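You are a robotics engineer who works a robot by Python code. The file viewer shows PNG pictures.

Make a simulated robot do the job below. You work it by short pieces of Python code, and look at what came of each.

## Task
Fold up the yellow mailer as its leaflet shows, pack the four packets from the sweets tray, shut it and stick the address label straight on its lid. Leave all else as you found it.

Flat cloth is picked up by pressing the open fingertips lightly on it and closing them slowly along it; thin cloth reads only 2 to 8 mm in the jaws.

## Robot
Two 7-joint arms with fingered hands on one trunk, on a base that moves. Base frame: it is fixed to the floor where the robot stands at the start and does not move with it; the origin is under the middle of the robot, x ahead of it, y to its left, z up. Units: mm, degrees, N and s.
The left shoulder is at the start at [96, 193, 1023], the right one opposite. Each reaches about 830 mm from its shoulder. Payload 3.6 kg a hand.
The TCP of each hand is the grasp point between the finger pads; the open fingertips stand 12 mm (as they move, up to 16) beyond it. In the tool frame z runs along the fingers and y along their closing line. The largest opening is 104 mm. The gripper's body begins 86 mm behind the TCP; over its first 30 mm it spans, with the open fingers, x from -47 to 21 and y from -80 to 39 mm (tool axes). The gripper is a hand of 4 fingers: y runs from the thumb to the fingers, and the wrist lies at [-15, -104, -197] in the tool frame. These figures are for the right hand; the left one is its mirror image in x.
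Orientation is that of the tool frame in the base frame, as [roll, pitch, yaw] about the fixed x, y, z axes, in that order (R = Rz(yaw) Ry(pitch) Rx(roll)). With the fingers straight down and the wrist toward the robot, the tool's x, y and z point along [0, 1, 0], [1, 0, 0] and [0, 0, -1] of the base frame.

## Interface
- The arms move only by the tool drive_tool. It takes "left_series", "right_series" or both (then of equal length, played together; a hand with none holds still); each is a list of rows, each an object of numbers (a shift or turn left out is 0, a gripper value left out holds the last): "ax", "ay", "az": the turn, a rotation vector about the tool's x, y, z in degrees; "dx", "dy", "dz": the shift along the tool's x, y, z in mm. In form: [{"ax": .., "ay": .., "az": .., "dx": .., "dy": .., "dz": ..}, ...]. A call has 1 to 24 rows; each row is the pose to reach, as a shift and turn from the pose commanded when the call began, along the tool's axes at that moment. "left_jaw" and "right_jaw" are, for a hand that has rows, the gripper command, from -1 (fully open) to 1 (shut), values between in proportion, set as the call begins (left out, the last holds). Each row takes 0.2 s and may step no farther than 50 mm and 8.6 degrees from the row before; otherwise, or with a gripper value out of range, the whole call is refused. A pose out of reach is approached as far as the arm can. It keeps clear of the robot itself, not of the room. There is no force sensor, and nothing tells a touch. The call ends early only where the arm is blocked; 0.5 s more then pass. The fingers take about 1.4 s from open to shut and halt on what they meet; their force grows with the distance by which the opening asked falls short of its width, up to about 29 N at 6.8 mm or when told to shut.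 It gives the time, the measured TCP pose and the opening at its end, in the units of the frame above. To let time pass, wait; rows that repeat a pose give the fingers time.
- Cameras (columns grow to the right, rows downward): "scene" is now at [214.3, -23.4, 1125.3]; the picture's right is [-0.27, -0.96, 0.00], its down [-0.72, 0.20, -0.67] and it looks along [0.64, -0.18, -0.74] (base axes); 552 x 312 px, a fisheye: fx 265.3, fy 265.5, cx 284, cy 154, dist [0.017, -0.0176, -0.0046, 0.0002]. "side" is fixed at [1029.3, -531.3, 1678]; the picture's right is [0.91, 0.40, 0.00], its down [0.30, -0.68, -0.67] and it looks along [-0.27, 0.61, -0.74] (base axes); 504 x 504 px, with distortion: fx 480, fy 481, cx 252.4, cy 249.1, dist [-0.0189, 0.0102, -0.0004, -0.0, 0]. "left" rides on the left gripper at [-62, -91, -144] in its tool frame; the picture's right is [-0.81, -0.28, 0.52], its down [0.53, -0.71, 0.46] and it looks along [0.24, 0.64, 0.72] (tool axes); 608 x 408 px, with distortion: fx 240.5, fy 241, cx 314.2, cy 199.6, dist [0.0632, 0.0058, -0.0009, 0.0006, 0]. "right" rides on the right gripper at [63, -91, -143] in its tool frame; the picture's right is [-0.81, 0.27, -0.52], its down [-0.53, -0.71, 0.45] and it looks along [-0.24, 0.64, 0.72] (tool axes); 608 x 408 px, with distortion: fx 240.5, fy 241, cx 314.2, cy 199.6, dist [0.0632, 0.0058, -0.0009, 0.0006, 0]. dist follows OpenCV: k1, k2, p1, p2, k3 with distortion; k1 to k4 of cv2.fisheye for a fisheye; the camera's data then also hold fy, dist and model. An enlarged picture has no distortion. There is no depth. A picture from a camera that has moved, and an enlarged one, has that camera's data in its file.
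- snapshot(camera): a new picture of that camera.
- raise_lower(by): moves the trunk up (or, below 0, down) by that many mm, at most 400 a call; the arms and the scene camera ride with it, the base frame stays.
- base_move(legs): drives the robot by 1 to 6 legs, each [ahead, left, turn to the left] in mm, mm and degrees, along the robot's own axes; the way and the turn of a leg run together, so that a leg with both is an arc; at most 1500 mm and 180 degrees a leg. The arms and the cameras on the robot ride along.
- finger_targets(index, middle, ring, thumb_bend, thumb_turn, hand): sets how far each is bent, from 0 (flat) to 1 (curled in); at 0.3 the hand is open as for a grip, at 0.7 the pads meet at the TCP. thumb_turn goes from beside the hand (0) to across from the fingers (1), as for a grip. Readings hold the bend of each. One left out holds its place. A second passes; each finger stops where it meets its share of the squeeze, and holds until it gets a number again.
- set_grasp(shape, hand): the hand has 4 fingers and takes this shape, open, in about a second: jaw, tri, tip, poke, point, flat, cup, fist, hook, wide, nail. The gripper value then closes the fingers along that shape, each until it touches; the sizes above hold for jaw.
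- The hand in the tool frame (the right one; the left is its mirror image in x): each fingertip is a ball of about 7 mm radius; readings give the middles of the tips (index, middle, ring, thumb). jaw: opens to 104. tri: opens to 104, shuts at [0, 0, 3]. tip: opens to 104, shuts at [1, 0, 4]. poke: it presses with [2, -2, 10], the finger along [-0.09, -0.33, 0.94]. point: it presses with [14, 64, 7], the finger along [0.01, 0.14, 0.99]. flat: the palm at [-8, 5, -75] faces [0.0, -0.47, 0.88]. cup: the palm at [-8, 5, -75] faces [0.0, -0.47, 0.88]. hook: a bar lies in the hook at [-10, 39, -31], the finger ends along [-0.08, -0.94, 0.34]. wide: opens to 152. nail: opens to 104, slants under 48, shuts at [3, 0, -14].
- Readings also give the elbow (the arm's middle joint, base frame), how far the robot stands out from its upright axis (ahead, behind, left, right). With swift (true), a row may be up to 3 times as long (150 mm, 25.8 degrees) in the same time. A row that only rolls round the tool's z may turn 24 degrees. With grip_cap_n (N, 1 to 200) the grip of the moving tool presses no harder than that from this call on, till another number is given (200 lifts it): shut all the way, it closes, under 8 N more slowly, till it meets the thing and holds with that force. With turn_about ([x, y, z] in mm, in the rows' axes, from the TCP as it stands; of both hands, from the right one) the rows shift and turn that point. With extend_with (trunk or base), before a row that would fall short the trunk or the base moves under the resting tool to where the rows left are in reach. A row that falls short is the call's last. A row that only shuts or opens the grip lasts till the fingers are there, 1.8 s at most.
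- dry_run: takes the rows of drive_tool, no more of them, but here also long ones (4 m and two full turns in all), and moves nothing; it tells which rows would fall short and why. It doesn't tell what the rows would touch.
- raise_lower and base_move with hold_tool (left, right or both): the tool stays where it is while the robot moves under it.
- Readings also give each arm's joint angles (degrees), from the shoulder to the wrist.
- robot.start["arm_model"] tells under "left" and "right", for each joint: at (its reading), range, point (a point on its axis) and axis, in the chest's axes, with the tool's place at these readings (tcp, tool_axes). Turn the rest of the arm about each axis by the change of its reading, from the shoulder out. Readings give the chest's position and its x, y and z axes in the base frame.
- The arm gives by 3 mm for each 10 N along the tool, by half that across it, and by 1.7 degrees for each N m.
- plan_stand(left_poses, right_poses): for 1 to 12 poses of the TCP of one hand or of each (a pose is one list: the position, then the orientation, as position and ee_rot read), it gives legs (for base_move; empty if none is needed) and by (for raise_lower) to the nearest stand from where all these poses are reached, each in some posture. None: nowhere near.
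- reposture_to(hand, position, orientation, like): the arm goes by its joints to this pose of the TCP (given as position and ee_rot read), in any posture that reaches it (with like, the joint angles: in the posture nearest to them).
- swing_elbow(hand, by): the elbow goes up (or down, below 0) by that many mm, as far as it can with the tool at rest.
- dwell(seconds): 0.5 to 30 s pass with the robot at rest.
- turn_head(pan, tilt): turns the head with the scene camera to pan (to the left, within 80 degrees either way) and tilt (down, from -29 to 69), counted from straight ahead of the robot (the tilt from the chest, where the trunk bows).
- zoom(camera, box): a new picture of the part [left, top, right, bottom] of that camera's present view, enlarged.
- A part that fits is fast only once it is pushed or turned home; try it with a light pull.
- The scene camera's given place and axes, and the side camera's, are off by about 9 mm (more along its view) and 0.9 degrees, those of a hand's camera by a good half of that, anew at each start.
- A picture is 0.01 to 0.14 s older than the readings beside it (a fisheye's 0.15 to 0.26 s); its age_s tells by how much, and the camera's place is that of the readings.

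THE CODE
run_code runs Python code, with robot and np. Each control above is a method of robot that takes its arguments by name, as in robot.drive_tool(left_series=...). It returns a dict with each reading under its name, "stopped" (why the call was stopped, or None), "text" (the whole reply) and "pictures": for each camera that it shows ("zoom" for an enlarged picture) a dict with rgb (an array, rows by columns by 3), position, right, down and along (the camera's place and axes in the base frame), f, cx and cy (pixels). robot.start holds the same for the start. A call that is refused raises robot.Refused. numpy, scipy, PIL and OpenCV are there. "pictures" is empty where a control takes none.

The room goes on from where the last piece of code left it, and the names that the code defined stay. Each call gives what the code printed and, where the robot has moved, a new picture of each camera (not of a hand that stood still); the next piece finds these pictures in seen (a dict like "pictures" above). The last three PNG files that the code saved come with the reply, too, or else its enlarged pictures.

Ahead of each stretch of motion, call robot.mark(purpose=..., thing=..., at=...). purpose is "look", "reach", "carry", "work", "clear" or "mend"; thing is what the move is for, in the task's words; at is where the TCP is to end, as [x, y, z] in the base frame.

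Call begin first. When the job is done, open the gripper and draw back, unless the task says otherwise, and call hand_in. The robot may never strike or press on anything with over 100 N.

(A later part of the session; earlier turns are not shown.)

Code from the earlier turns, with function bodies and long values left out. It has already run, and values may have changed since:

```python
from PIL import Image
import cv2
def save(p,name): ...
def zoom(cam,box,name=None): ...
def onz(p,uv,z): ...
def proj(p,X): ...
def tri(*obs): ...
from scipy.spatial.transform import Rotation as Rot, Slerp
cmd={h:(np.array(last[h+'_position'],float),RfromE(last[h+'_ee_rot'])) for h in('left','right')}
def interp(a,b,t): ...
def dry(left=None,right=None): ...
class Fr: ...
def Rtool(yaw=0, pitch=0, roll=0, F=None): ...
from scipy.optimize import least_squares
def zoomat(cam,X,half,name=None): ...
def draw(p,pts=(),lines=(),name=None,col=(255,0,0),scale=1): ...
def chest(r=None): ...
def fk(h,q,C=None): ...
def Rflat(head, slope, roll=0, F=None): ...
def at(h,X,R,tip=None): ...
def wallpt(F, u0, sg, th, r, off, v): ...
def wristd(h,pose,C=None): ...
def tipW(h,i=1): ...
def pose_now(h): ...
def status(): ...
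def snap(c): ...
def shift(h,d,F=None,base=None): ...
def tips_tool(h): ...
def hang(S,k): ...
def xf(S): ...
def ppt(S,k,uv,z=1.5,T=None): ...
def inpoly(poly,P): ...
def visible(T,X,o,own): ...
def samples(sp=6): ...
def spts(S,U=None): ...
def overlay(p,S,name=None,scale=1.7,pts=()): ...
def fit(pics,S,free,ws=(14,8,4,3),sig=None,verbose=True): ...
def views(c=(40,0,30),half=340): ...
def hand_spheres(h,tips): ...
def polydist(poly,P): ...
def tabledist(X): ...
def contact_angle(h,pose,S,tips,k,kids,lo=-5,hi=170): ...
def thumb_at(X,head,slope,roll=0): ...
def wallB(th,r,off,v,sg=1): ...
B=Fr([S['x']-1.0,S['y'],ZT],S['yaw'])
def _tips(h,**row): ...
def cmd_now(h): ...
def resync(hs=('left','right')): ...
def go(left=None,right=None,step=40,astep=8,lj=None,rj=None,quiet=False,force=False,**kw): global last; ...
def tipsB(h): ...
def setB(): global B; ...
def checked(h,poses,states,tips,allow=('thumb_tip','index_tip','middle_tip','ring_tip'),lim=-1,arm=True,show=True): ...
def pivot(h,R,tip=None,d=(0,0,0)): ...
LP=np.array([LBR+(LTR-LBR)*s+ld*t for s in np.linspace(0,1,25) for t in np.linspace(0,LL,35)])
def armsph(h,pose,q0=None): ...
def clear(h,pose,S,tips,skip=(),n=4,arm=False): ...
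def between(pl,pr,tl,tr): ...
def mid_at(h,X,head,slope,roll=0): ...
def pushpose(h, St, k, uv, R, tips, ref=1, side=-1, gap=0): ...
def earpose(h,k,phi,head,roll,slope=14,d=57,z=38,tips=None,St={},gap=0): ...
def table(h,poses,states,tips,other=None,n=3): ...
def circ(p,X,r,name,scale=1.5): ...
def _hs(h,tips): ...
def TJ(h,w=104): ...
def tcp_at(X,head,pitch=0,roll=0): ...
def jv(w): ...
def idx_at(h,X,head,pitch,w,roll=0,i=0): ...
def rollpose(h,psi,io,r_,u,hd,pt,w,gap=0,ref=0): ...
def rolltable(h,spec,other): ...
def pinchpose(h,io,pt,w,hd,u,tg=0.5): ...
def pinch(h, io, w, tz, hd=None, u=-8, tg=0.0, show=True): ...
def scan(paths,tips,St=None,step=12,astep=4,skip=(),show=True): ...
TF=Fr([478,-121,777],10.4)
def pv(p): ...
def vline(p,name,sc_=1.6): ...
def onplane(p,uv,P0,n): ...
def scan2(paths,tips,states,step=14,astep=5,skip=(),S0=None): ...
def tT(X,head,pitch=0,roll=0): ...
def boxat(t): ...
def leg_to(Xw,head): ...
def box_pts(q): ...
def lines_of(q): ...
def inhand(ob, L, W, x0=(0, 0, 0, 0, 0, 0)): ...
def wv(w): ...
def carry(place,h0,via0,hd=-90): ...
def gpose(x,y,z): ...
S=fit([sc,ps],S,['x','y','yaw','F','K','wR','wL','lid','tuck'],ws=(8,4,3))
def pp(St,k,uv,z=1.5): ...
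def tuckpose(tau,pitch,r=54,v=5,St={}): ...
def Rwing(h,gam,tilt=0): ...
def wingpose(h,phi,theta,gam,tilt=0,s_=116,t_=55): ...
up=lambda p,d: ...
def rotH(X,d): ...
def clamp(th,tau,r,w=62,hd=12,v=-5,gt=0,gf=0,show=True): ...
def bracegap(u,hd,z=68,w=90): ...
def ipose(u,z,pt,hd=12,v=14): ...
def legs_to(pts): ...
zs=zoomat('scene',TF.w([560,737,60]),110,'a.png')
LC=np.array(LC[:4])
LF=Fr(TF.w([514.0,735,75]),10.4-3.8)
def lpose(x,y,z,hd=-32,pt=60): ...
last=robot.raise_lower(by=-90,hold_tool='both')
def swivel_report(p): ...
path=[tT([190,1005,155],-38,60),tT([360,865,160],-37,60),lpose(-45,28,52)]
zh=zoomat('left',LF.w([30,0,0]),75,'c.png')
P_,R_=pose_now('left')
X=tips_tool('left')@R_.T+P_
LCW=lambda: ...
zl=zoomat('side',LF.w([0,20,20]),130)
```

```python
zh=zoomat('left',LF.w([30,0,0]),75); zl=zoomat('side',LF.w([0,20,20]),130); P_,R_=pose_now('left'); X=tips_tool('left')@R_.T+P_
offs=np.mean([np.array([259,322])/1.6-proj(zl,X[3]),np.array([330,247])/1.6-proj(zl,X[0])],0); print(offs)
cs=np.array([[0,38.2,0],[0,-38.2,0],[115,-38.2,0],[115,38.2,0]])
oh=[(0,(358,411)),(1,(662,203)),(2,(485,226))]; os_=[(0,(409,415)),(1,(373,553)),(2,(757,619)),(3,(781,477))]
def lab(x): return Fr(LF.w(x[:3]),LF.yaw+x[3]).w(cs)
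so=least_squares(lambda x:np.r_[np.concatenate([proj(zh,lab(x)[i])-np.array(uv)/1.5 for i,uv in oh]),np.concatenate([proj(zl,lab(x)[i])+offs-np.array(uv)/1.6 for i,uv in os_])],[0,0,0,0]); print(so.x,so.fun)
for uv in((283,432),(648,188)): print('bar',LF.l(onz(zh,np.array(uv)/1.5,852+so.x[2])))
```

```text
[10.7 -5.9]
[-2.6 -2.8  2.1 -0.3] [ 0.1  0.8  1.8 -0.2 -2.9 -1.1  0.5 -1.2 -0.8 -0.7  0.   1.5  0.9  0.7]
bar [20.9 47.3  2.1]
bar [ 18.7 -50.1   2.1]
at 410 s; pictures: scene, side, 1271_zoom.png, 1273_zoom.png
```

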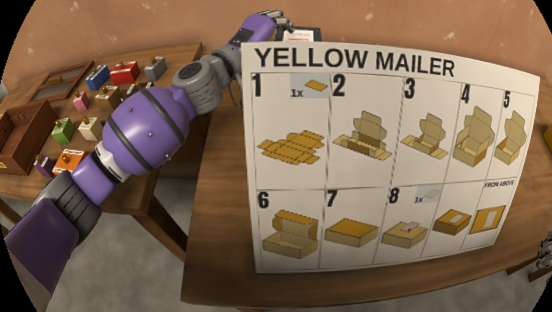

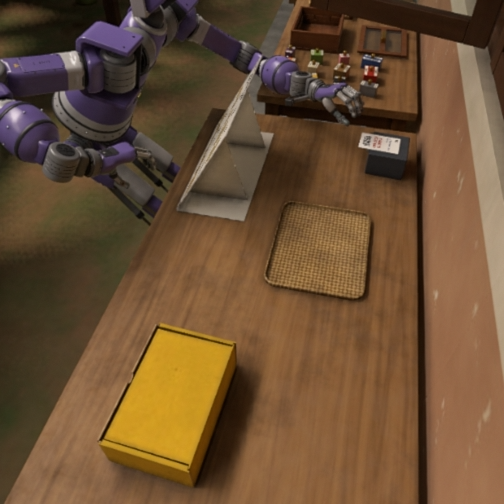

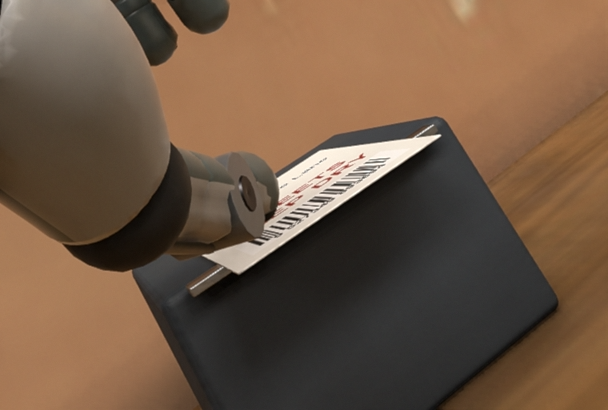

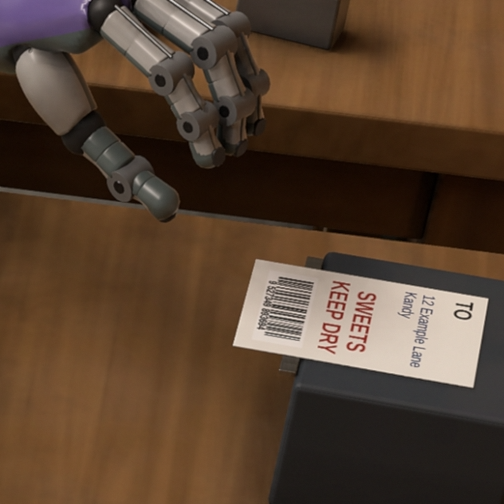

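```python
LF=Fr(LF.w(so.x[:3]),LF.yaw+so.x[3])
G=lpose(12.5,-2,1,pt=61)
robot.mark(purpose='reach',thing='address label',at=list(G[0]))
go(left=[lpose(-26,16,14,pt=61),lpose(-10,8,2,pt=61),G],step=[22,14,10]); print(TF.l(last['left_elbow'])); status()
zh=zoomat('left',LF.w([15,0,0]),60); P_,R_=pose_now('left'); X=tips_tool('left')@R_.T+P_
draw(zh,pts=X,lines=[LCW()],name='c.png',col=(0,255,255),scale=1.5); zl=zoomat('side',LF.w([20,10,10]),100); draw(zl,pts=X,lines=[LCW()],name='b.png',col=(0,255,255),scale=1.5); print(LF.l(X),LF.l(P_+R_@[0,0,3]))
```

```text
t=411.4 stopped=None
 left: [859.5 692.8 854.8] rot [118.9   0.1  64.5] err [ 0.6  0.7 -1.7] 0.3deg w=33.4 q=[ 78.   7. -35.  58. -39.  11.  69.] elbow [383. 863. 864.]
 right: [358.7 249.  895. ] rot [155.    0.1 155.4] err [-0.4 -0.4  0.5] 0.1deg w=61.2 q=[ 110.  142.  -98.  120.  158.  -71. -102.] elbow [  44.  172. 1123.]
 TEXT: ["left joints allow a turn about the tool's z of: [60.0, -190.0]"]
[ 84.6 985.   87.4]
left pos [861.2 692.4 854.5] err [ 2.4  0.3 -2. ] rot err [-0.2 -0.1  0.4] tip err [ 2.2  0.9 -1.9]
right pos [359.6 247.9 894.7] err [ 0.4 -1.5  0.2] rot err [0.  0.2 0.1] tip err [ 0.6 -1.5  0.1]
[[ 22.5 -13.7  19. ]
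 [ 31.    0.5  18.9]
 [ 37.7  16.9  21.9]
 [  5.3   4.  -22.1]] [14.9 -1.9 -1. ]
at 411 s; pictures: scene, left, side, c.png, b.png
```

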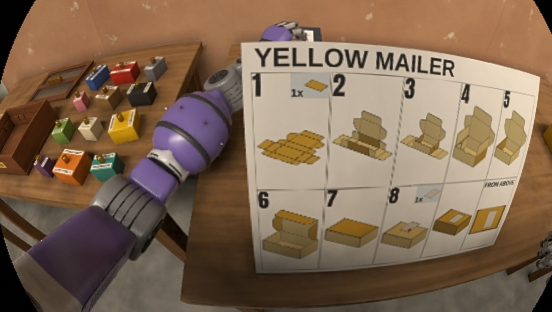

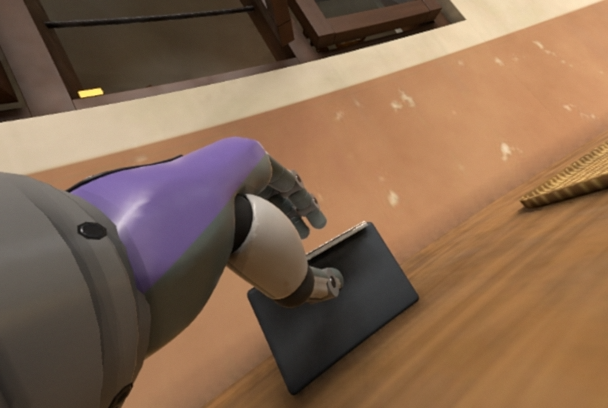

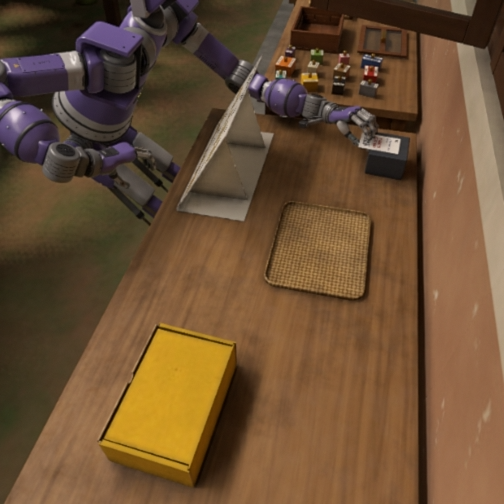

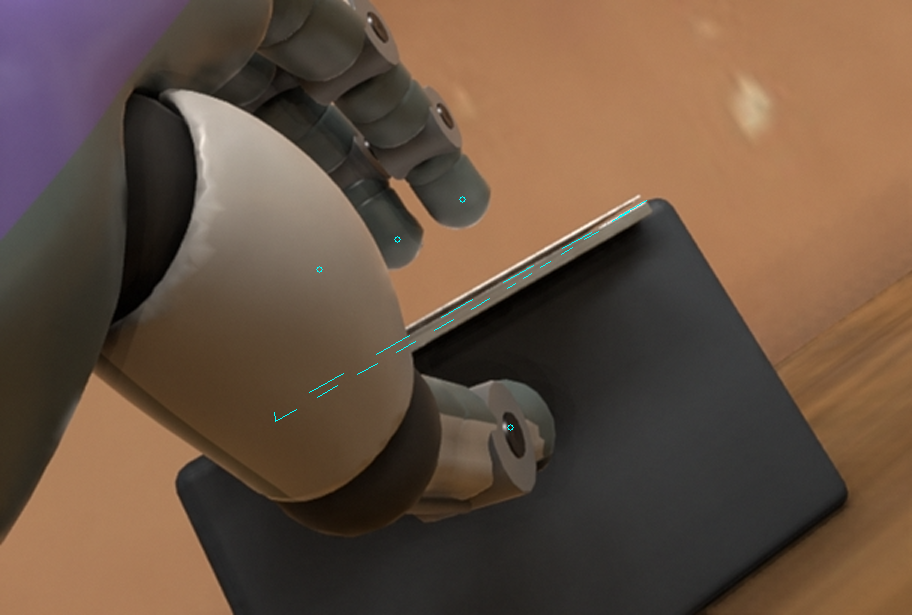

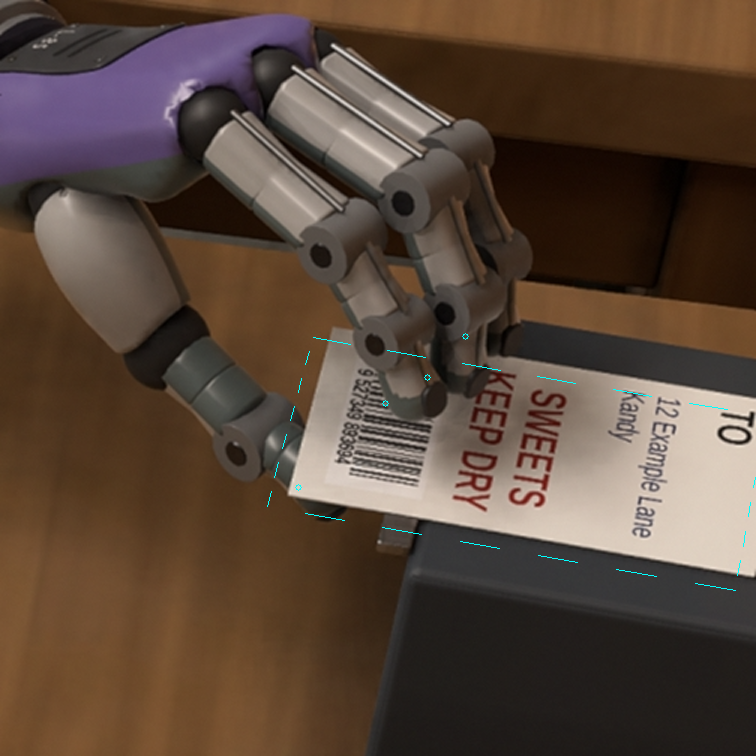

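```python
G=lpose(11,-2,3.5,pt=61)
go(left=[G],quiet=True)
go(left=[G],lj=1,grip_cap_n=10,quiet=True); print(last['left_gripper_width'],last['left_fingertips'])
save(zoomat('left',LF.w([15,0,0]),60),'a.png')
robot.mark(purpose='carry',thing='address label',at=list(B.w([-50,0,120])))
go(left=[lpose(11,-2,11,pt=62),lpose(9,-2,24,pt=64)],step=5); status()
save(zoomat('left',LF.w([25,0,15]),70),'c.png'); zl=zoomat('side',LF.w([40,10,20]),100,'b.png')
```

```text
0.0 [[-6.0, 5.1, 4.9], [11.5, 4.6, 3.3], [27.7, 2.9, 0.5], [0.6, -9.5, 3.5]]
t=415.9 stopped=None
 left: [854.1 691.9 881.2] rot [115.9   0.1  64.3] err [-1.2  0.1  1.8] 0.1deg w=0.0 q=[ 78.   8. -34.  62. -38.  11.  68.] elbow [380. 867. 862.]
 right: [358.7 249.  895. ] rot [154.9   0.1 155.5] err [-0.4 -0.4  0.5] 0.1deg w=61.2 q=[ 110.  142.  -98.  120.  158.  -71. -102.] elbow [  44.  172. 1123.]
 TEXT: ["left joints allow a turn about the tool's z of: [90.0, -220.0]"]
left pos [857.6 691.5 878.1] err [ 2.2 -0.3 -1.3] rot err [-0.2  0.   0.1] tip err [ 2.3  0.1 -1.3]
right pos [359.6 247.8 894.7] err [ 0.4 -1.6  0.2] rot err [0.  0.2 0.1] tip err [ 0.6 -1.6  0.1]
at 416 s; pictures: scene, left, side, a.png, c.png, b.png
```

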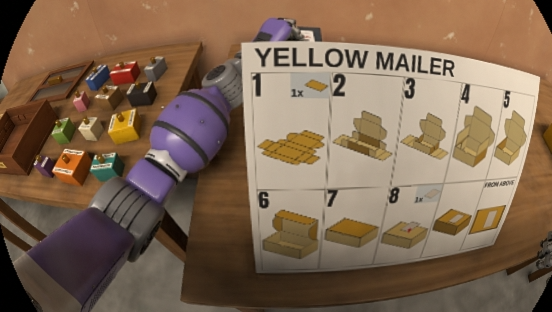

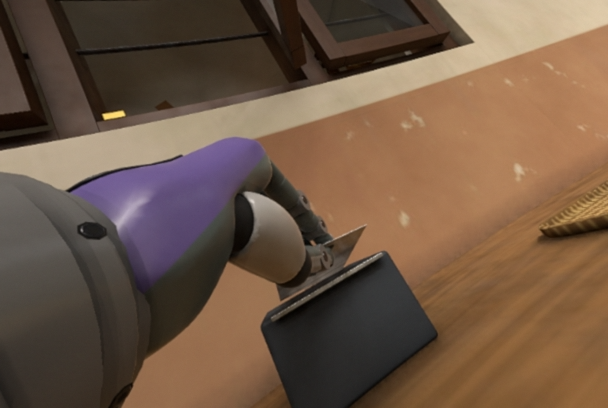

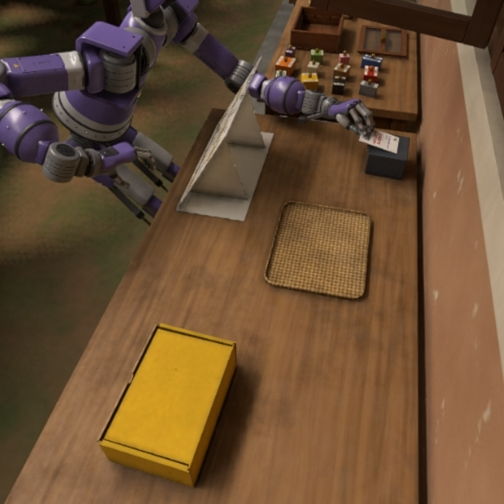

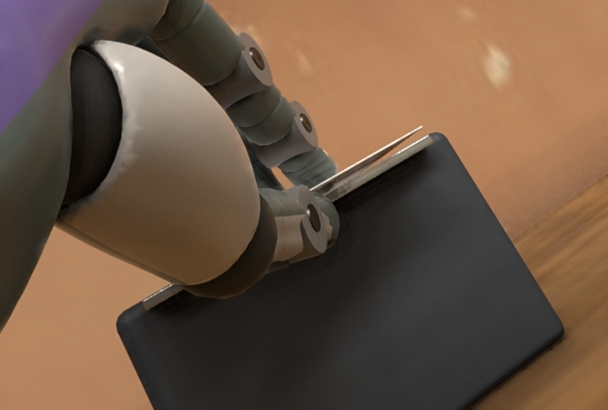

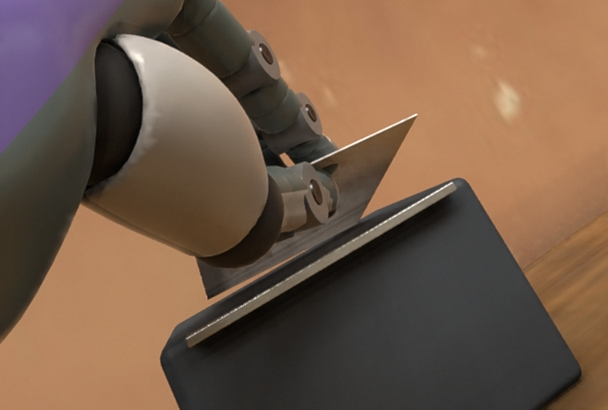

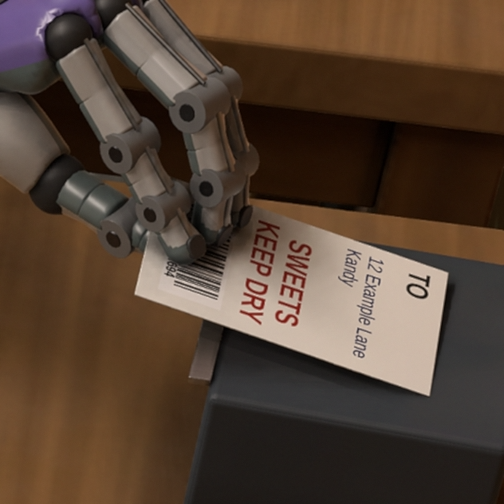

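```python
go(left=[lpose(4,0,50,pt=67),lpose(-25,16,85,pt=68)],step=[13,24]); print(TF.l(last['left_elbow']))
P_,R_=pose_now('left'); c_=P_+R_@[20,-5,45]
zh=zoomat('left',c_,80,'c.png'); zl=zoomat('side',c_,110,'b.png'); zs=zoomat('scene',c_,110,'a.png')
```

```text
t=417.6 stopped=None
 left: [819.1 705.9 938.6] rot [112.1   0.   64.2] err [-0.4 -0.1 -1.6] 0.1deg w=0.0 q=[ 77.  18. -40.  81. -35.   1.  74.] elbow [360. 919. 864.]
 right: [358.7 249.  895. ] rot [154.9   0.1 155.5] err [-0.4 -0.4  0.5] 0.1deg w=61.2 q=[ 110.  142.  -98.  120.  158.  -71. -102.] elbow [  44.  172. 1123.]
 TEXT: ["left joints allow a turn about the tool's z of: [290.0, -210.0]"]
[  71.2 1044.5   87.3]
at 418 s; pictures: scene, left, side, c.png, b.png, a.png
```

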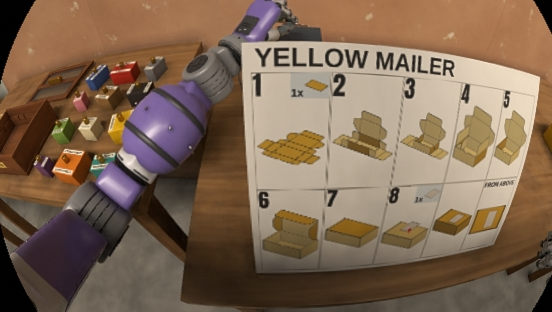

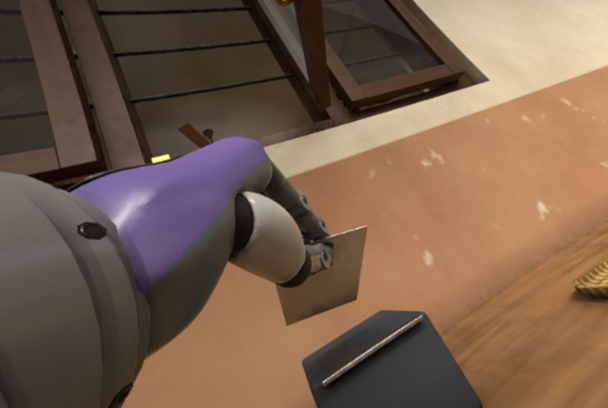

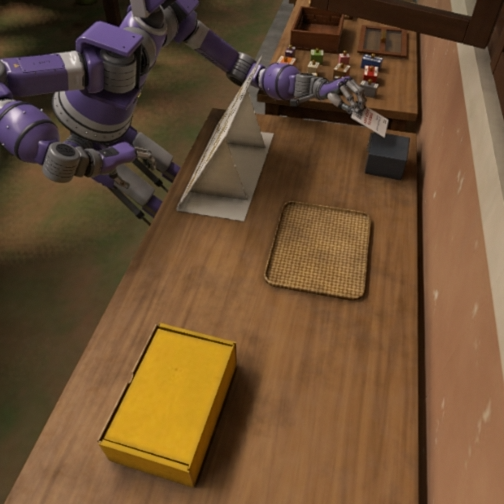

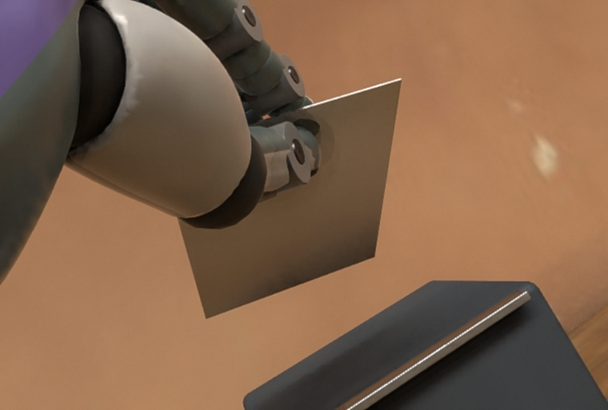

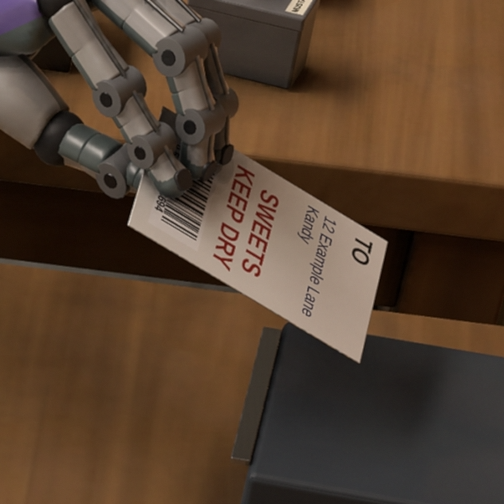

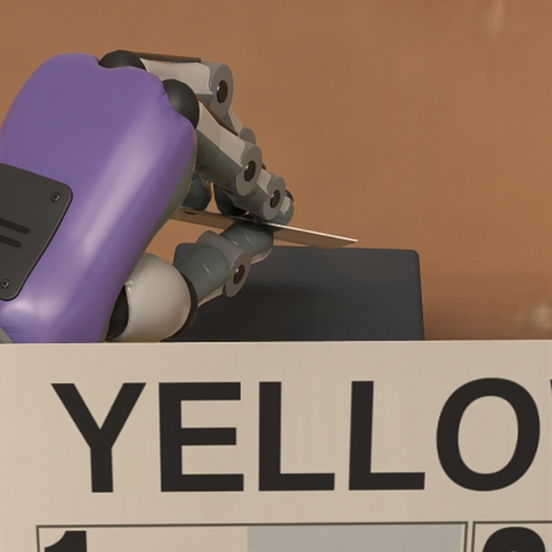

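```python
def fitlabel(ob,x0):
    # label frame in the tool frame; corners: 0 near L, 1 near R, 2 far R, 3 far L
    P_,R_=pose_now('left')
    def pts(x): return P_+(x[:3]+cs@Rot.from_rotvec(np.radians(x[3:6])).as_matrix().T)@R_.T
    so=least_squares(lambda x:np.concatenate([proj(p,pts(x)[i])+o-np.array(uv) for p,i,uv,o in ob]),x0,loss='soft_l1'); print(np.round(so.x,1),np.round(so.fun,1))
    Rl=Rot.from_rotvec(np.radians(so.x[3:6])).as_matrix(); print('axes in tool',np.round(Rl.T,2)); print('thumb,index,middle,ring in label',np.round((tips_tool('left')[[3,0,1,2]]-so.x[:3])@Rl,1))
    return so.x
Rl0=G[1].T@Rot.from_euler('z',LF.yaw,degrees=True).as_matrix()@Rot.from_euler('yx',[28,12],degrees=True).as_matrix()
x0=np.r_[-6,-2,-8,np.degrees(Rot.from_matrix(Rl0).as_rotvec())]
o_=offs*130/110
XL=fitlabel([(zh,1,(401,79),0),(zh,2,(375,256),0),(zh,3,(206,318),0),(zl,1,(128,224),o_),(zl,2,(360,362),o_),(zl,3,(387,241),o_)],x0)
def labelW(pose,x=None):
    x=XL if x is None else x; return pose[0]+(x[:3]+cs@Rot.from_rotvec(np.radians(x[3:6])).as_matrix().T)@pose[1].T
back=[tT([360,868,185],-37,64),tT([190,1005,180],-38,62),tT([25,1085,150],-32,60)]
for p in back: print(np.round(TF.l(labelW(p))).tolist(),round(wristd('left',p)[1]))
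dry(left=back);
```

```text
[ -5.6   0.4  -9.5 -80.4 -38.8 -51.3] [ 0.6 -0.6 -0.9 -0.2 -1.6  0.4 -0.8 -0.4 -0.1  0.9  2.1  0.8]
axes in tool [[ 0.5 -0.1  0.8]
 [ 0.8 -0.1 -0.5]
 [ 0.1  1.   0.1]]
thumb,index,middle,ring in label [[13.1 -2.1 -4.7]
 [11.3 -8.1  4.5]
 [17.7  7.3  6.1]
 [25.4 22.3  5. ]]
[[354.0, 906.0, 197.0], [346.0, 831.0, 182.0], [446.0, 830.0, 127.0], [455.0, 905.0, 141.0]] 366
[[185.0, 1043.0, 193.0], [175.0, 969.0, 177.0], [274.0, 967.0, 119.0], [284.0, 1041.0, 134.0]] 283
[[17.0, 1122.0, 164.0], [14.0, 1047.0, 147.0], [111.0, 1057.0, 86.0], [114.0, 1132.0, 103.0]] 287
every row is in reach
left fingertips at the last pose, as now bent (base frame): [[310.0, 943.0, 928.0], [314.0, 959.0, 929.0], [317.0, 975.0, 928.0], [305.0, 950.0, 921.0]]
at 418 s; pictures: scene, side
```

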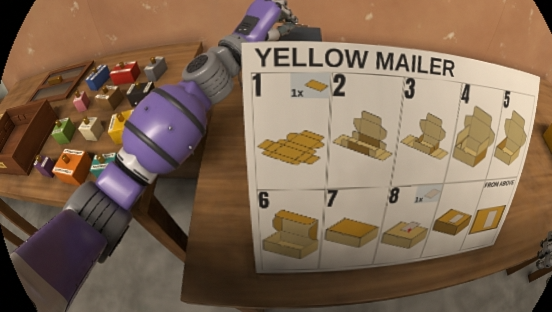

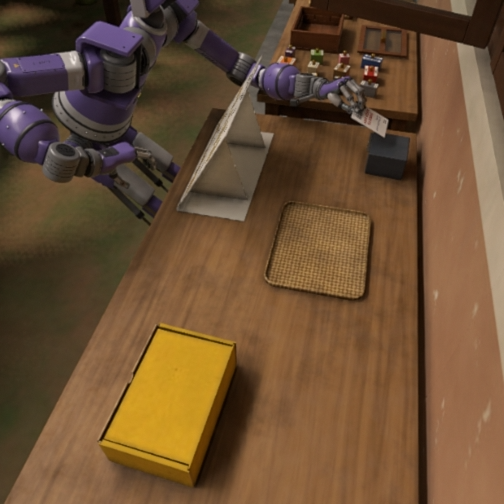

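```python
robot.mark(purpose='carry',thing='address label',at=list(B.w([-45,0,125])))
go(left=back,step=40); print(TF.l(last['left_elbow']))
last=robot.raise_lower(by=90); resync(); print([l for l in last['text'].split('\n') if 'stop' in l or 'chest pos' in l or 'stands' in l],TF.l(cmd['left'][0]),TF.l(cmd['right'][0]),np.round(TF.l(labelW(cmd['left']))))
save(zoom('left',[230,170,430,370]),'c.png')
```

```text
t=421.9 stopped=None
 left: [305.4 951.7 928.9] rot [120.1   0.   68.3] err [-1.3  1.   1.9] 0.1deg w=0.0 q=[-31.  16.  62. 134. -24.  56.  89.] elbow [-121.  866.  938.]
 right: [358.6 249.  895. ] rot [154.9   0.1 155.5] err [-0.5 -0.4  0.5] 0.1deg w=61.2 q=[ 110.  142.  -97.  120.  158.  -72. -102.] elbow [  40.  172. 1121.]
 TEXT: ["left joints allow a turn about the tool's z of: [150.0, -30.0]"]
[-410.7 1078.4  160.8]
['stands out: [324.0, 261.0, 505.0, 602.0]', 'chest position: [157.6, 605.2, 1166.3]'] [  25.  1084.7  239.5] [-50.1 385.7 207.5] [[  17. 1121.  253.]
 [  14. 1047.  236.]
 [ 111. 1057.  175.]
 [ 114. 1132.  192.]]
at 424 s; pictures: scene, right, left, side, c.png
```

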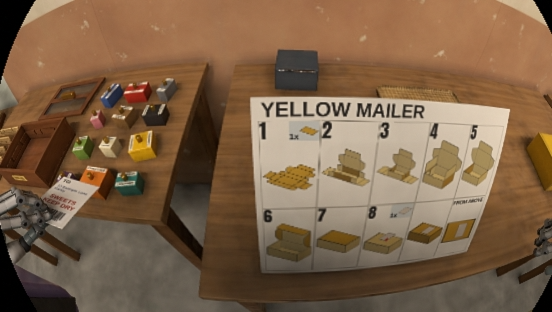

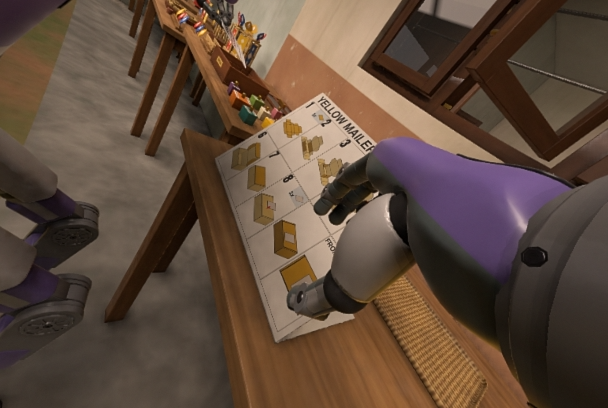

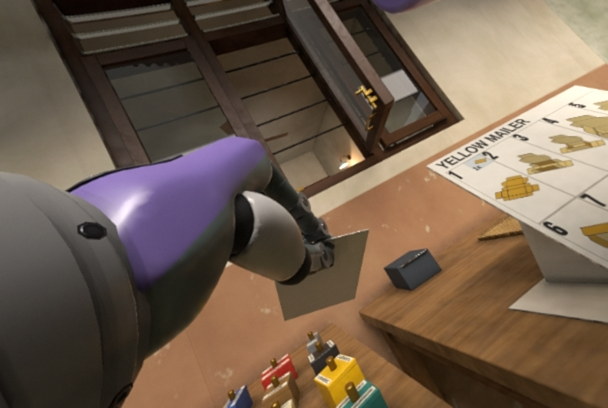

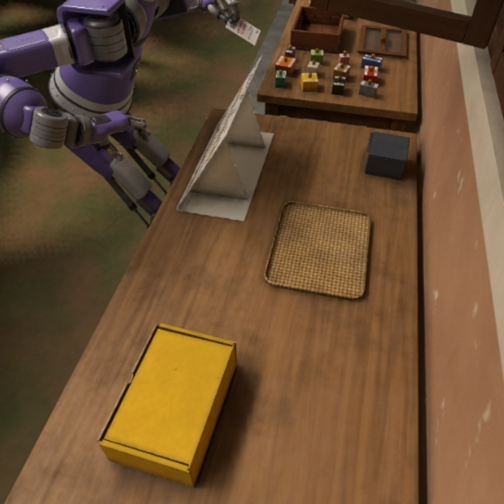

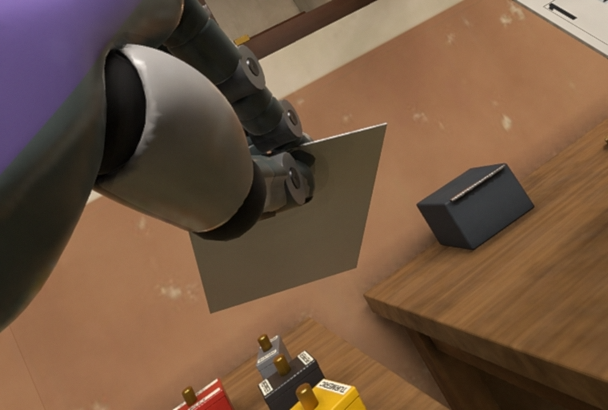

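```python
save(zoom('scene',[355,185,490,275]),'a.png')
tgt=B.w([-500,0,0]); legs=legs_to([(TF.w([-300,690,0]),10.4),(tgt,S['yaw'])]); print(legs,TF.l(tgt))
last=robot.base_move(legs=legs); resync(); print([l for l in last['text'].split('\n') if 'stop' in l or 'robot x' in l or 'joint angles' in l]); print(B.l(cmd['left'][0]),B.l(cmd['right'][0]))
sc,ps=views((-20,0,70),190); S2=fit([sc,ps],S,['x','y','yaw','K','lid','F'],ws=(8,4,3)); overlay(sc,S2,'b.png',scale=1.4)
P_,R_=pose_now('left'); zh=zoomat('left',P_+R_@[20,-5,45],80); draw(zh,lines=[list(labelW((P_,R_)))+[labelW((P_,R_))[0]]],name='c.png',col=(0,255,255),scale=1.5);
```

```text
[[-61.39574463526644, -82.42199556318272, 0.40000000000000036], [61.7809653069772, -810.7783043168334, -3.0542515384903473]] [-259.9 -122.     0. ]
['left_joint angles: [-45.7, 24.3, 59.4, 135.1, -12.1, 48.8, 75.2]', 'right_joint angles: [118.6, 141.4, -97.4, 119.8, 149.2, -75.2, -90.0]', 'robot x, y, heading: [230.8, -284.0, 6.1]']
[-240.8  308.   239.6] [-328.1 -389.4  207.5]
{'x': 740.5, 'y': -224.7, 'yaw': 7.3, 'K': 91.6, 'lid': 90.0, 'F': 86.6} med res 0.49 1360
at 432 s; pictures: scene, right, left, side, a.png, b.png, c.png
```

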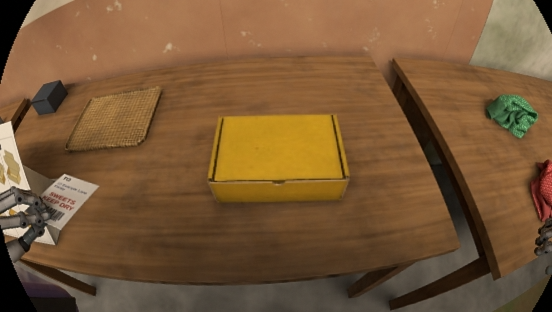

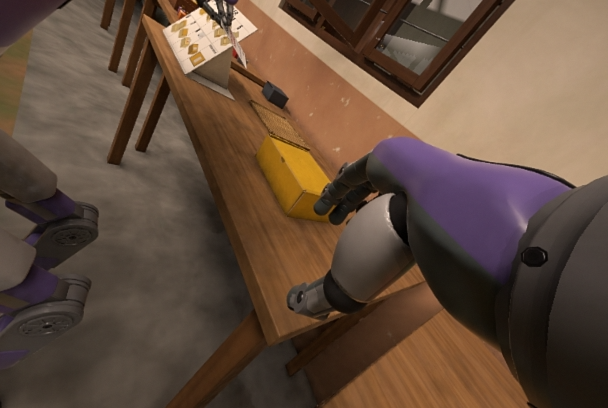

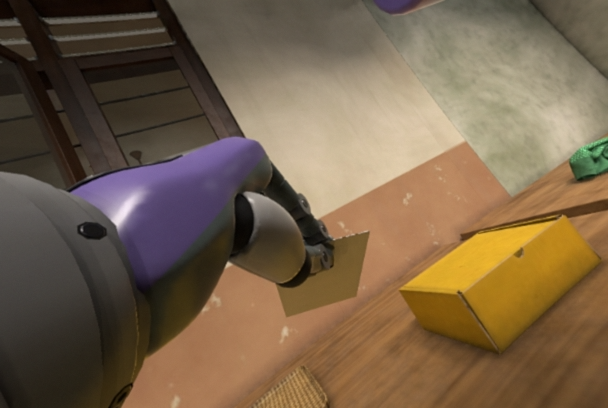

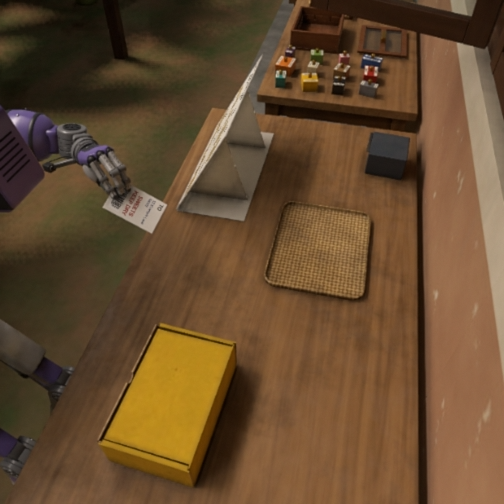

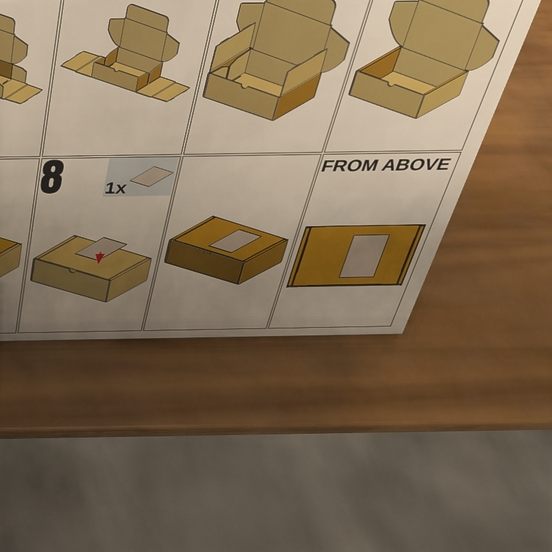

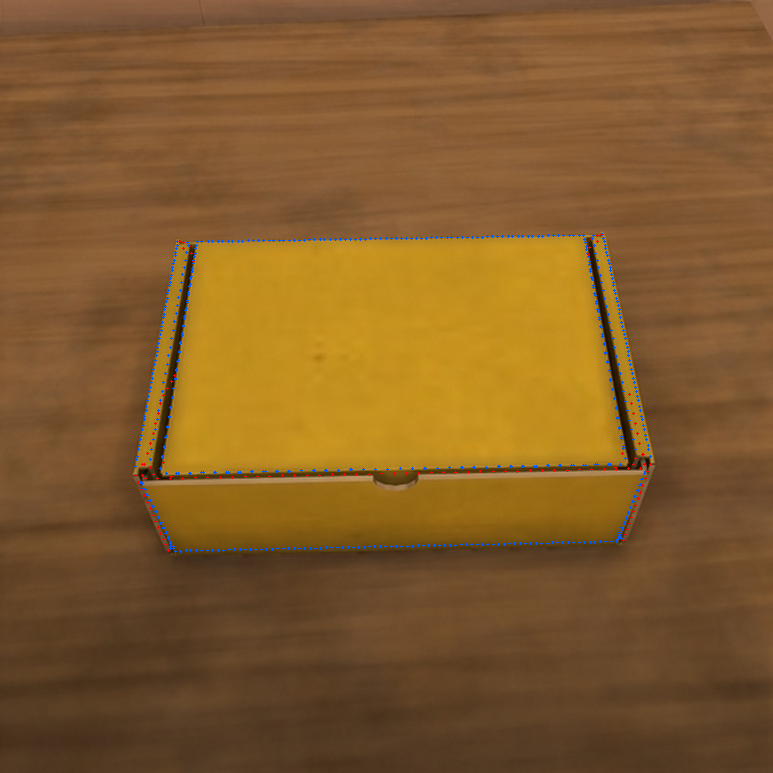

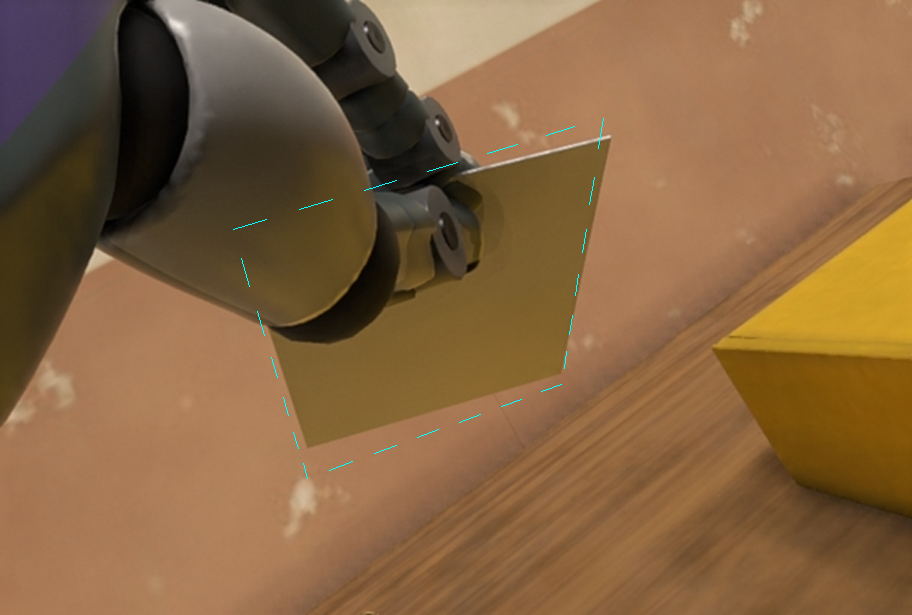

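```python
im=np.array(Image.open('a.png').convert('RGB'))
H=cv2.getPerspectiveTransform(np.float32([(303,226),(425,224),(403,285),(286,287)]),np.float32([(60,60),(60+768,60),(60+768,60+498),(60,60+498)]))
rect=cv2.warpPerspective(im,H,(890,620),flags=cv2.INTER_CUBIC); cv2.line(rect,(444,0),(444,620),(0,255,255),1); cv2.line(rect,(0,309),(890,309),(0,255,255),1); Image.fromarray(rect).save('d.png')
S.update(S2); setB()
c_=P_+R_@[20,-5,45]; zh=zoomat('left',c_,80); zl=zoomat('side',c_,100,'b.png'); zs=zoomat('scene',c_,100,'c.png')
```

```text
at 432 s; pictures: d.png, b.png, c.png
```

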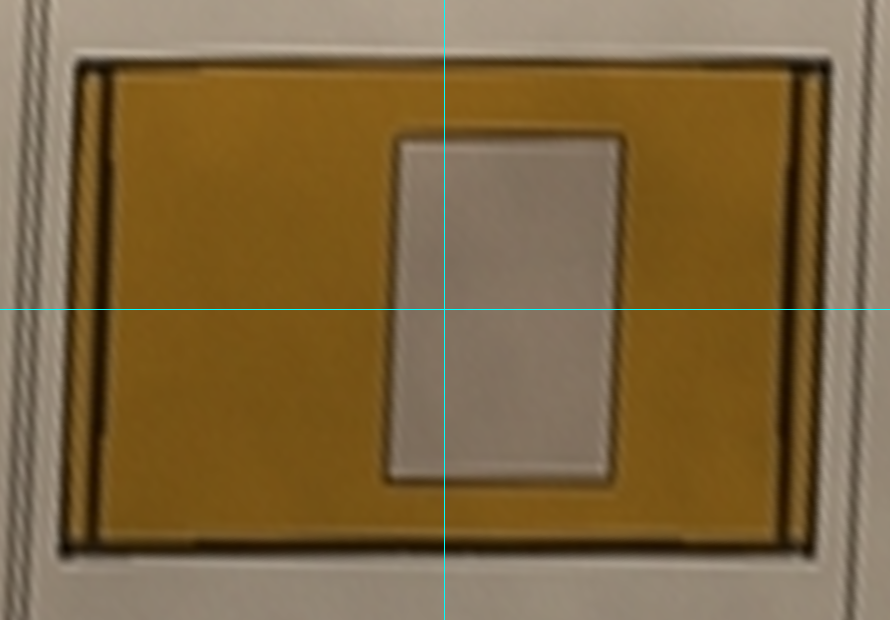

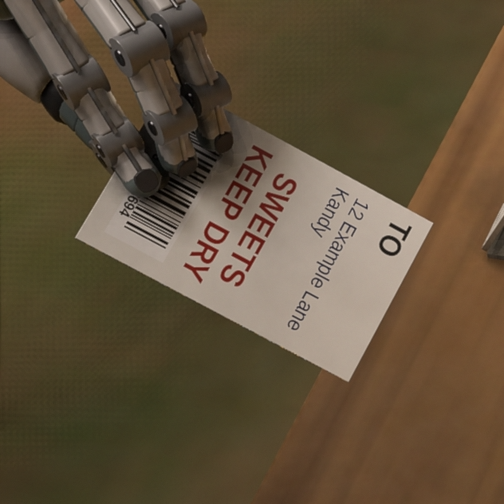

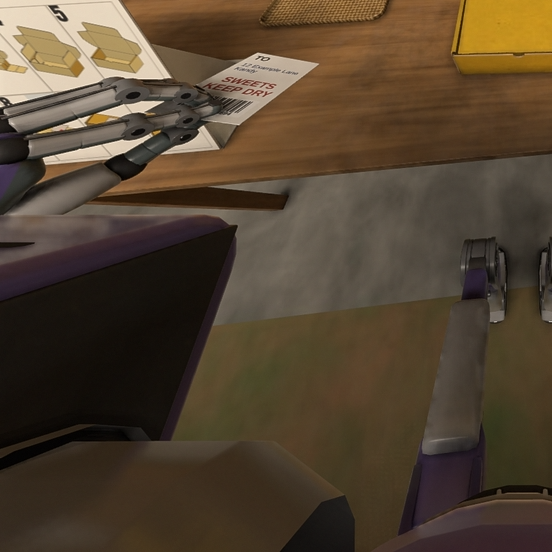

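```python
XL=fitlabel([(zh,1,(611/1.5,136/1.5),0),(zh,2,(563/1.5,374/1.5),0),(zh,3,(307/1.5,447/1.5),0),(zl,1,(75,236),0),(zl,2,(349,380),0),(zl,3,(433,223),0),(zs,3,(254,52),0),(zs,2,(319,63),0),(zs,1,(238,125),0)],XL)
lidz=lambda u: B.l(pp({},'lid',(164.8+(79-u),0),z=0))[2]
print('lid top z',lidz(79),lidz(57),lidz(-57),'lid u range',B.l(pp({},'lid',(164.8,0))),B.l(pp({},'lid',(324.6,0))))
U0,V0=-1.0,-19.0
def place(slope,gap,du=0,dv=0,dyaw=0):
    Rw=Rot.from_euler('z',B.yaw+dyaw,degrees=True).as_matrix()@Rot.from_euler('y',slope,degrees=True).as_matrix()
    Rl=Rot.from_rotvec(np.radians(XL[3:])).as_matrix(); R=Rw@Rl.T; far=B.w([U0+57.5+du,V0+dv,lidz(U0+57.5)+gap])
    return (far-Rw@[115,0,0]-R@XL[:3],R)
TLh=tips_tool('left')
for sl in(12,15,18,21,24):
    p=place(sl,0.3); print(sl,np.round(B.l(p[0])),np.round(Rot.from_matrix(p[1]).as_euler('xyz',degrees=True)),clear('left',p,S,TLh,arm=True,n=4),np.round(B.l(wristd('left',p)[0])),round(wristd('left',p)[1]))
```

```text
[ -4.1  -0.9  -9.4 -78.8 -43.2 -47. ] [-4.1  0.4 -7.3  0.1 -7.2  0.  -2.5  4.2 -1.1  3.4 -1.4  0.5  2.2 -1.9 -0.3 -1.6 -0.2 -2.7]
axes in tool [[ 0.5 -0.1  0.8]
 [ 0.8  0.  -0.5]
 [ 0.   1.   0.1]]
thumb,index,middle,ring in label [[13.2 -3.4 -6.3]
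 [10.2 -8.7  4.5]
 [17.6  6.8  4.7]
 [23.9 21.3  4.7]]
lid top z 86.46815171864898 85.8514861495612 82.656037291561 lid u range [79.  0. 85.] [-80.7   0.   80.5]
12 [-46. -20. 109.] [97.  5. 66.] [(-17.6, 'table', 'wrist'), (-2.2, 'F', 'thumb'), (4.1, 'lid', 'thumb'), (4.1, 'tuck', 'thumb')] [-220.   94.   28.] 423
15 [-44. -20. 115.] [99.  7. 66.] [(-3.0, 'table', 'wrist'), (4.4, 'F', 'thumb'), (10.7, 'lid', 'thumb'), (10.7, 'tuck', 'thumb')] [-222.   94.   43.] 410
18 [-43. -20. 120.] [102.   9.  67.] [(11.6, 'F', 'thumb'), (11.6, 'table', 'wrist'), (17.4, 'lid', 'thumb'), (17.4, 'tuck', 'thumb')] [-224.   94.   58.] 397
21 [-41. -20. 125.] [105.  10.  67.] [(18.9, 'F', 'thumb'), (24.2, 'lid', 'thumb'), (24.3, 'tuck', 'thumb'), (26.3, 'table', 'wrist')] [-225.   94.   72.] 385
24 [-39. -20. 130.] [107.  12.  68.] [(26.4, 'F', 'thumb'), (30.1, 'lid', 'thumb_tip'), (31.4, 'tuck', 'thumb'), (41.1, 'table', 'wrist')] [-226.   94.   87.] 373
at 432 s; pictures: scene, side
```

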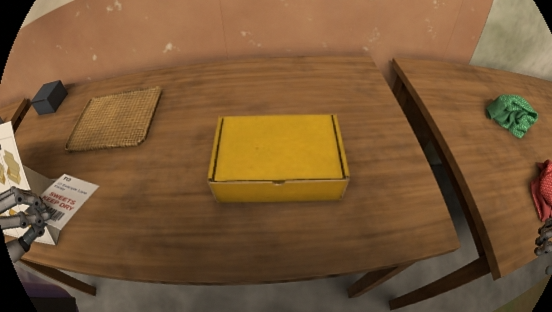

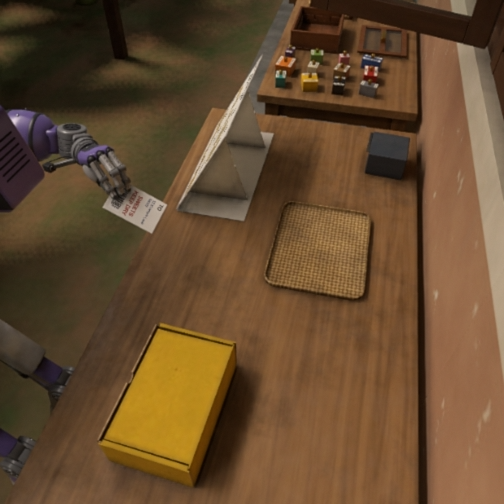

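```python
H1=place(20,14)
Lp=[interp(cmd['left'],up(H1,[0,0,55]),0.55),up(H1,[-6,8,40]),H1]
Rp=[tcp_at([-150,-330,185],62,20),tcp_at([-10,-240,160],78,8),tcp_at([30,-175,150],83,2)]
w=scan2({'left':Lp,'right':Rp},{'left':TLh,'right':TJ('right',36)},[{}]*3); assert min(w.values())>15
robot.mark(purpose='carry',thing='address label',at=list(H1[0]))
go(left=Lp,right=Rp,rj=jv(36),step=[42,36,18]); print(TF.l(last['left_elbow']))
c_=B.w([0,-19,115]); zs=zoomat('scene',c_,110,'a.png'); zl=zoomat('side',c_,110,'b.png'); zr=zoomat('right',c_,85,'c.png')
```

```text
0 l [115. -15. 214.] [(118.3, 'F', 'thumb_tip'), (119.2, 'sL', 'thumb_tip'), (120.1, 'eFL', 'thumb_tip'), (120.8, 'pL', 'thumb_tip')] 236
0 r [  72. -471.  185.] [(163.4, 'table', 'thumb_tip'), (204.5, 'sR', 'index_tip'), (205.7, 'pR', 'index_tip'), (206.0, 'F', 'index_tip')] 372
   between (407.9, 'index_tip', 'index')
1 l [ 191. -159.  177.] [(67.2, 'table', 'forearm'), (68.6, 'F', 'flange'), (75.7, 'lid', 'thumb'), (75.7, 'tuck', 'thumb')] 341
1 r [ 217. -388.  160.] [(103.4, 'pR', 'index_tip'), (103.4, 'sR', 'index_tip'), (108.6, 'iR', 'index_tip'), (110.3, 'eFR', 'index_tip')] 457
   between (173.6, 'index_tip', 'middle')
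2 l [ 197. -167.  137.] [(30.1, 'F', 'thumb'), (35.1, 'table', 'wrist'), (35.2, 'lid', 'thumb'), (35.2, 'tuck', 'thumb')] 378
2 r [ 260. -326.  150.] [(53.8, 'pR', 'index_tip'), (53.8, 'sR', 'index_tip'), (56.5, 'iR', 'index_tip'), (60.3, 'lid', 'index_tip')] 484
   between (119.4, 'index_tip', 'index')
Traceback (most recent call last):
  File "code170", line 6, in <module>
    go(left=Lp,right=Rp,rj=jv(36),step=[42,36,18]); print(TF.l(last['left_elbow']))
    ~~^^^^^^^^^^^^^^^^^^^^^^^^^^^^^^^^^^^^^^^^^^^^
  File "code39", line 17, in go
    if 'every row is in reach' not in t: raise RuntimeError('not moved; rows %d: '%n+t)
                                         ^^^^^^^^^^^^^^^^^^^^^^^^^^^^^^^^^^^^^^^^^^^^^^
RuntimeError: not moved; rows 16: left hand would fall short: row 3, 4, 5, 6, 7 (row 3: joint 4 at its end (1 is at the shoulder); short by 22.0 mm and 1.0 degrees; another posture of the arm reaches the last pose; with extend_with the robot looks for a place from which the rows are in reach)
left fingertips at the last pose, as now bent (base frame): [[704.0, -257.0, 916.0], [709.0, -241.0, 915.0], [713.0, -226.0, 913.0], [702.0, -252.0, 906.0]]
right fingertips at the last pose, as now bent (base frame): [[786.0, -357.0, 924.0], [803.0, -356.0, 924.0], [819.0, -356.0, 928.0], [793.0, -434.0, 922.0]]
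at 432 s; pictures: scene, side
```

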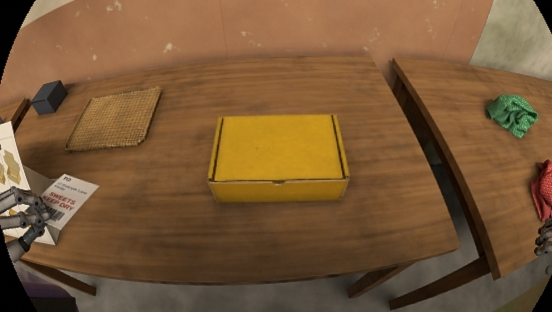

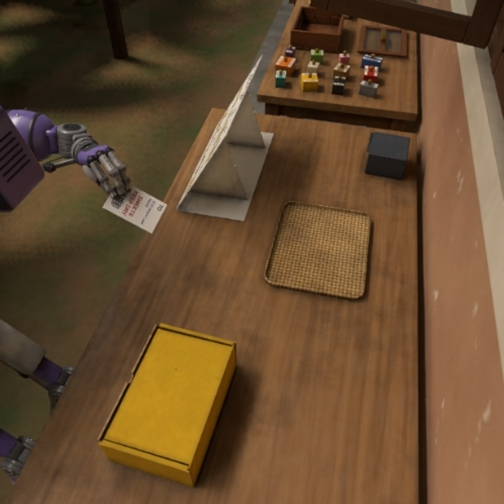

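```python
v1=interp(cmd['left'],H1,0.5); v1=(B.w([-105,205,180]),v1[1])
Lp=[v1,up(H1,[-2,25,36]),H1]
print([np.round(B.l(labelW(p))[:,2].min()) for p in Lp])
w=scan2({'left':Lp,'right':Rp},{'left':TLh,'right':TJ('right',36)},[{}]*3); assert min(w.values())>15
go(left=Lp,right=Rp,rj=jv(36),step=[42,36,18]); print(TF.l(last['left_elbow']))
c_=B.w([0,-19,115]); zs=zoomat('scene',c_,110,'a.png'); zl=zoomat('side',c_,110,'b.png'); zr=zoomat('right',c_,85,'c.png')
```

```text
[np.float64(130.0), np.float64(136.0), np.float64(100.0)]
0 l [146.  61. 180.] [(108.0, 'sL', 'thumb_tip'), (108.8, 'pL', 'thumb_tip'), (109.5, 'F', 'thumb_tip'), (111.1, 'eFL', 'thumb_tip')] 302
0 r [  72. -471.  185.] [(163.4, 'table', 'thumb_tip'), (204.5, 'sR', 'index_tip'), (205.7, 'pR', 'index_tip'), (206.0, 'F', 'index_tip')] 372
   between (486.7, 'index_tip', 'index')
1 l [ 196. -142.  173.] [(62.7, 'table', 'forearm'), (63.0, 'F', 'flange'), (70.0, 'lid', 'flange'), (70.0, 'tuck', 'flange')] 342
1 r [ 217. -388.  160.] [(103.4, 'pR', 'index_tip'), (103.4, 'sR', 'index_tip'), (108.6, 'iR', 'index_tip'), (110.3, 'eFR', 'index_tip')] 457
   between (189.2, 'index_tip', 'middle')
2 l [ 197. -167.  137.] [(30.1, 'F', 'thumb'), (35.1, 'table', 'wrist'), (35.2, 'lid', 'thumb'), (35.2, 'tuck', 'thumb')] 378
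2 r [ 260. -326.  150.] [(53.8, 'pR', 'index_tip'), (53.8, 'sR', 'index_tip'), (56.5, 'iR', 'index_tip'), (60.3, 'lid', 'index_tip')] 484
   between (119.4, 'index_tip', 'index')
t=435.9 stopped=None
 left: [ 701.3 -250.3  913.6] rot [103.6   9.3  67.1] err [-0.6 -0.1 -0.6] 0.3deg w=0.0 q=[ 11.  -1. -17. 114. -36.  19.  42.] elbow [ 221. -114.  852.]
 right: [ 794.2 -394.5  924.9] rot [ 177.8    0.1 -179.8] err [ 1.6 -0.1 -2.1] 0.3deg w=37.3 q=[119.  50. -97.  84. 125. -60. -61.] elbow [ 569. -668. 1150.]
 TEXT: ["left joints allow a turn about the tool's z of: [280.0, 0.0]", "right joints allow a turn about the tool's z of: [210.0, -120.0]"]
[-251.7   53.2   75. ]
at 436 s; pictures: scene, right, left, side, a.png, b.png, c.png
```

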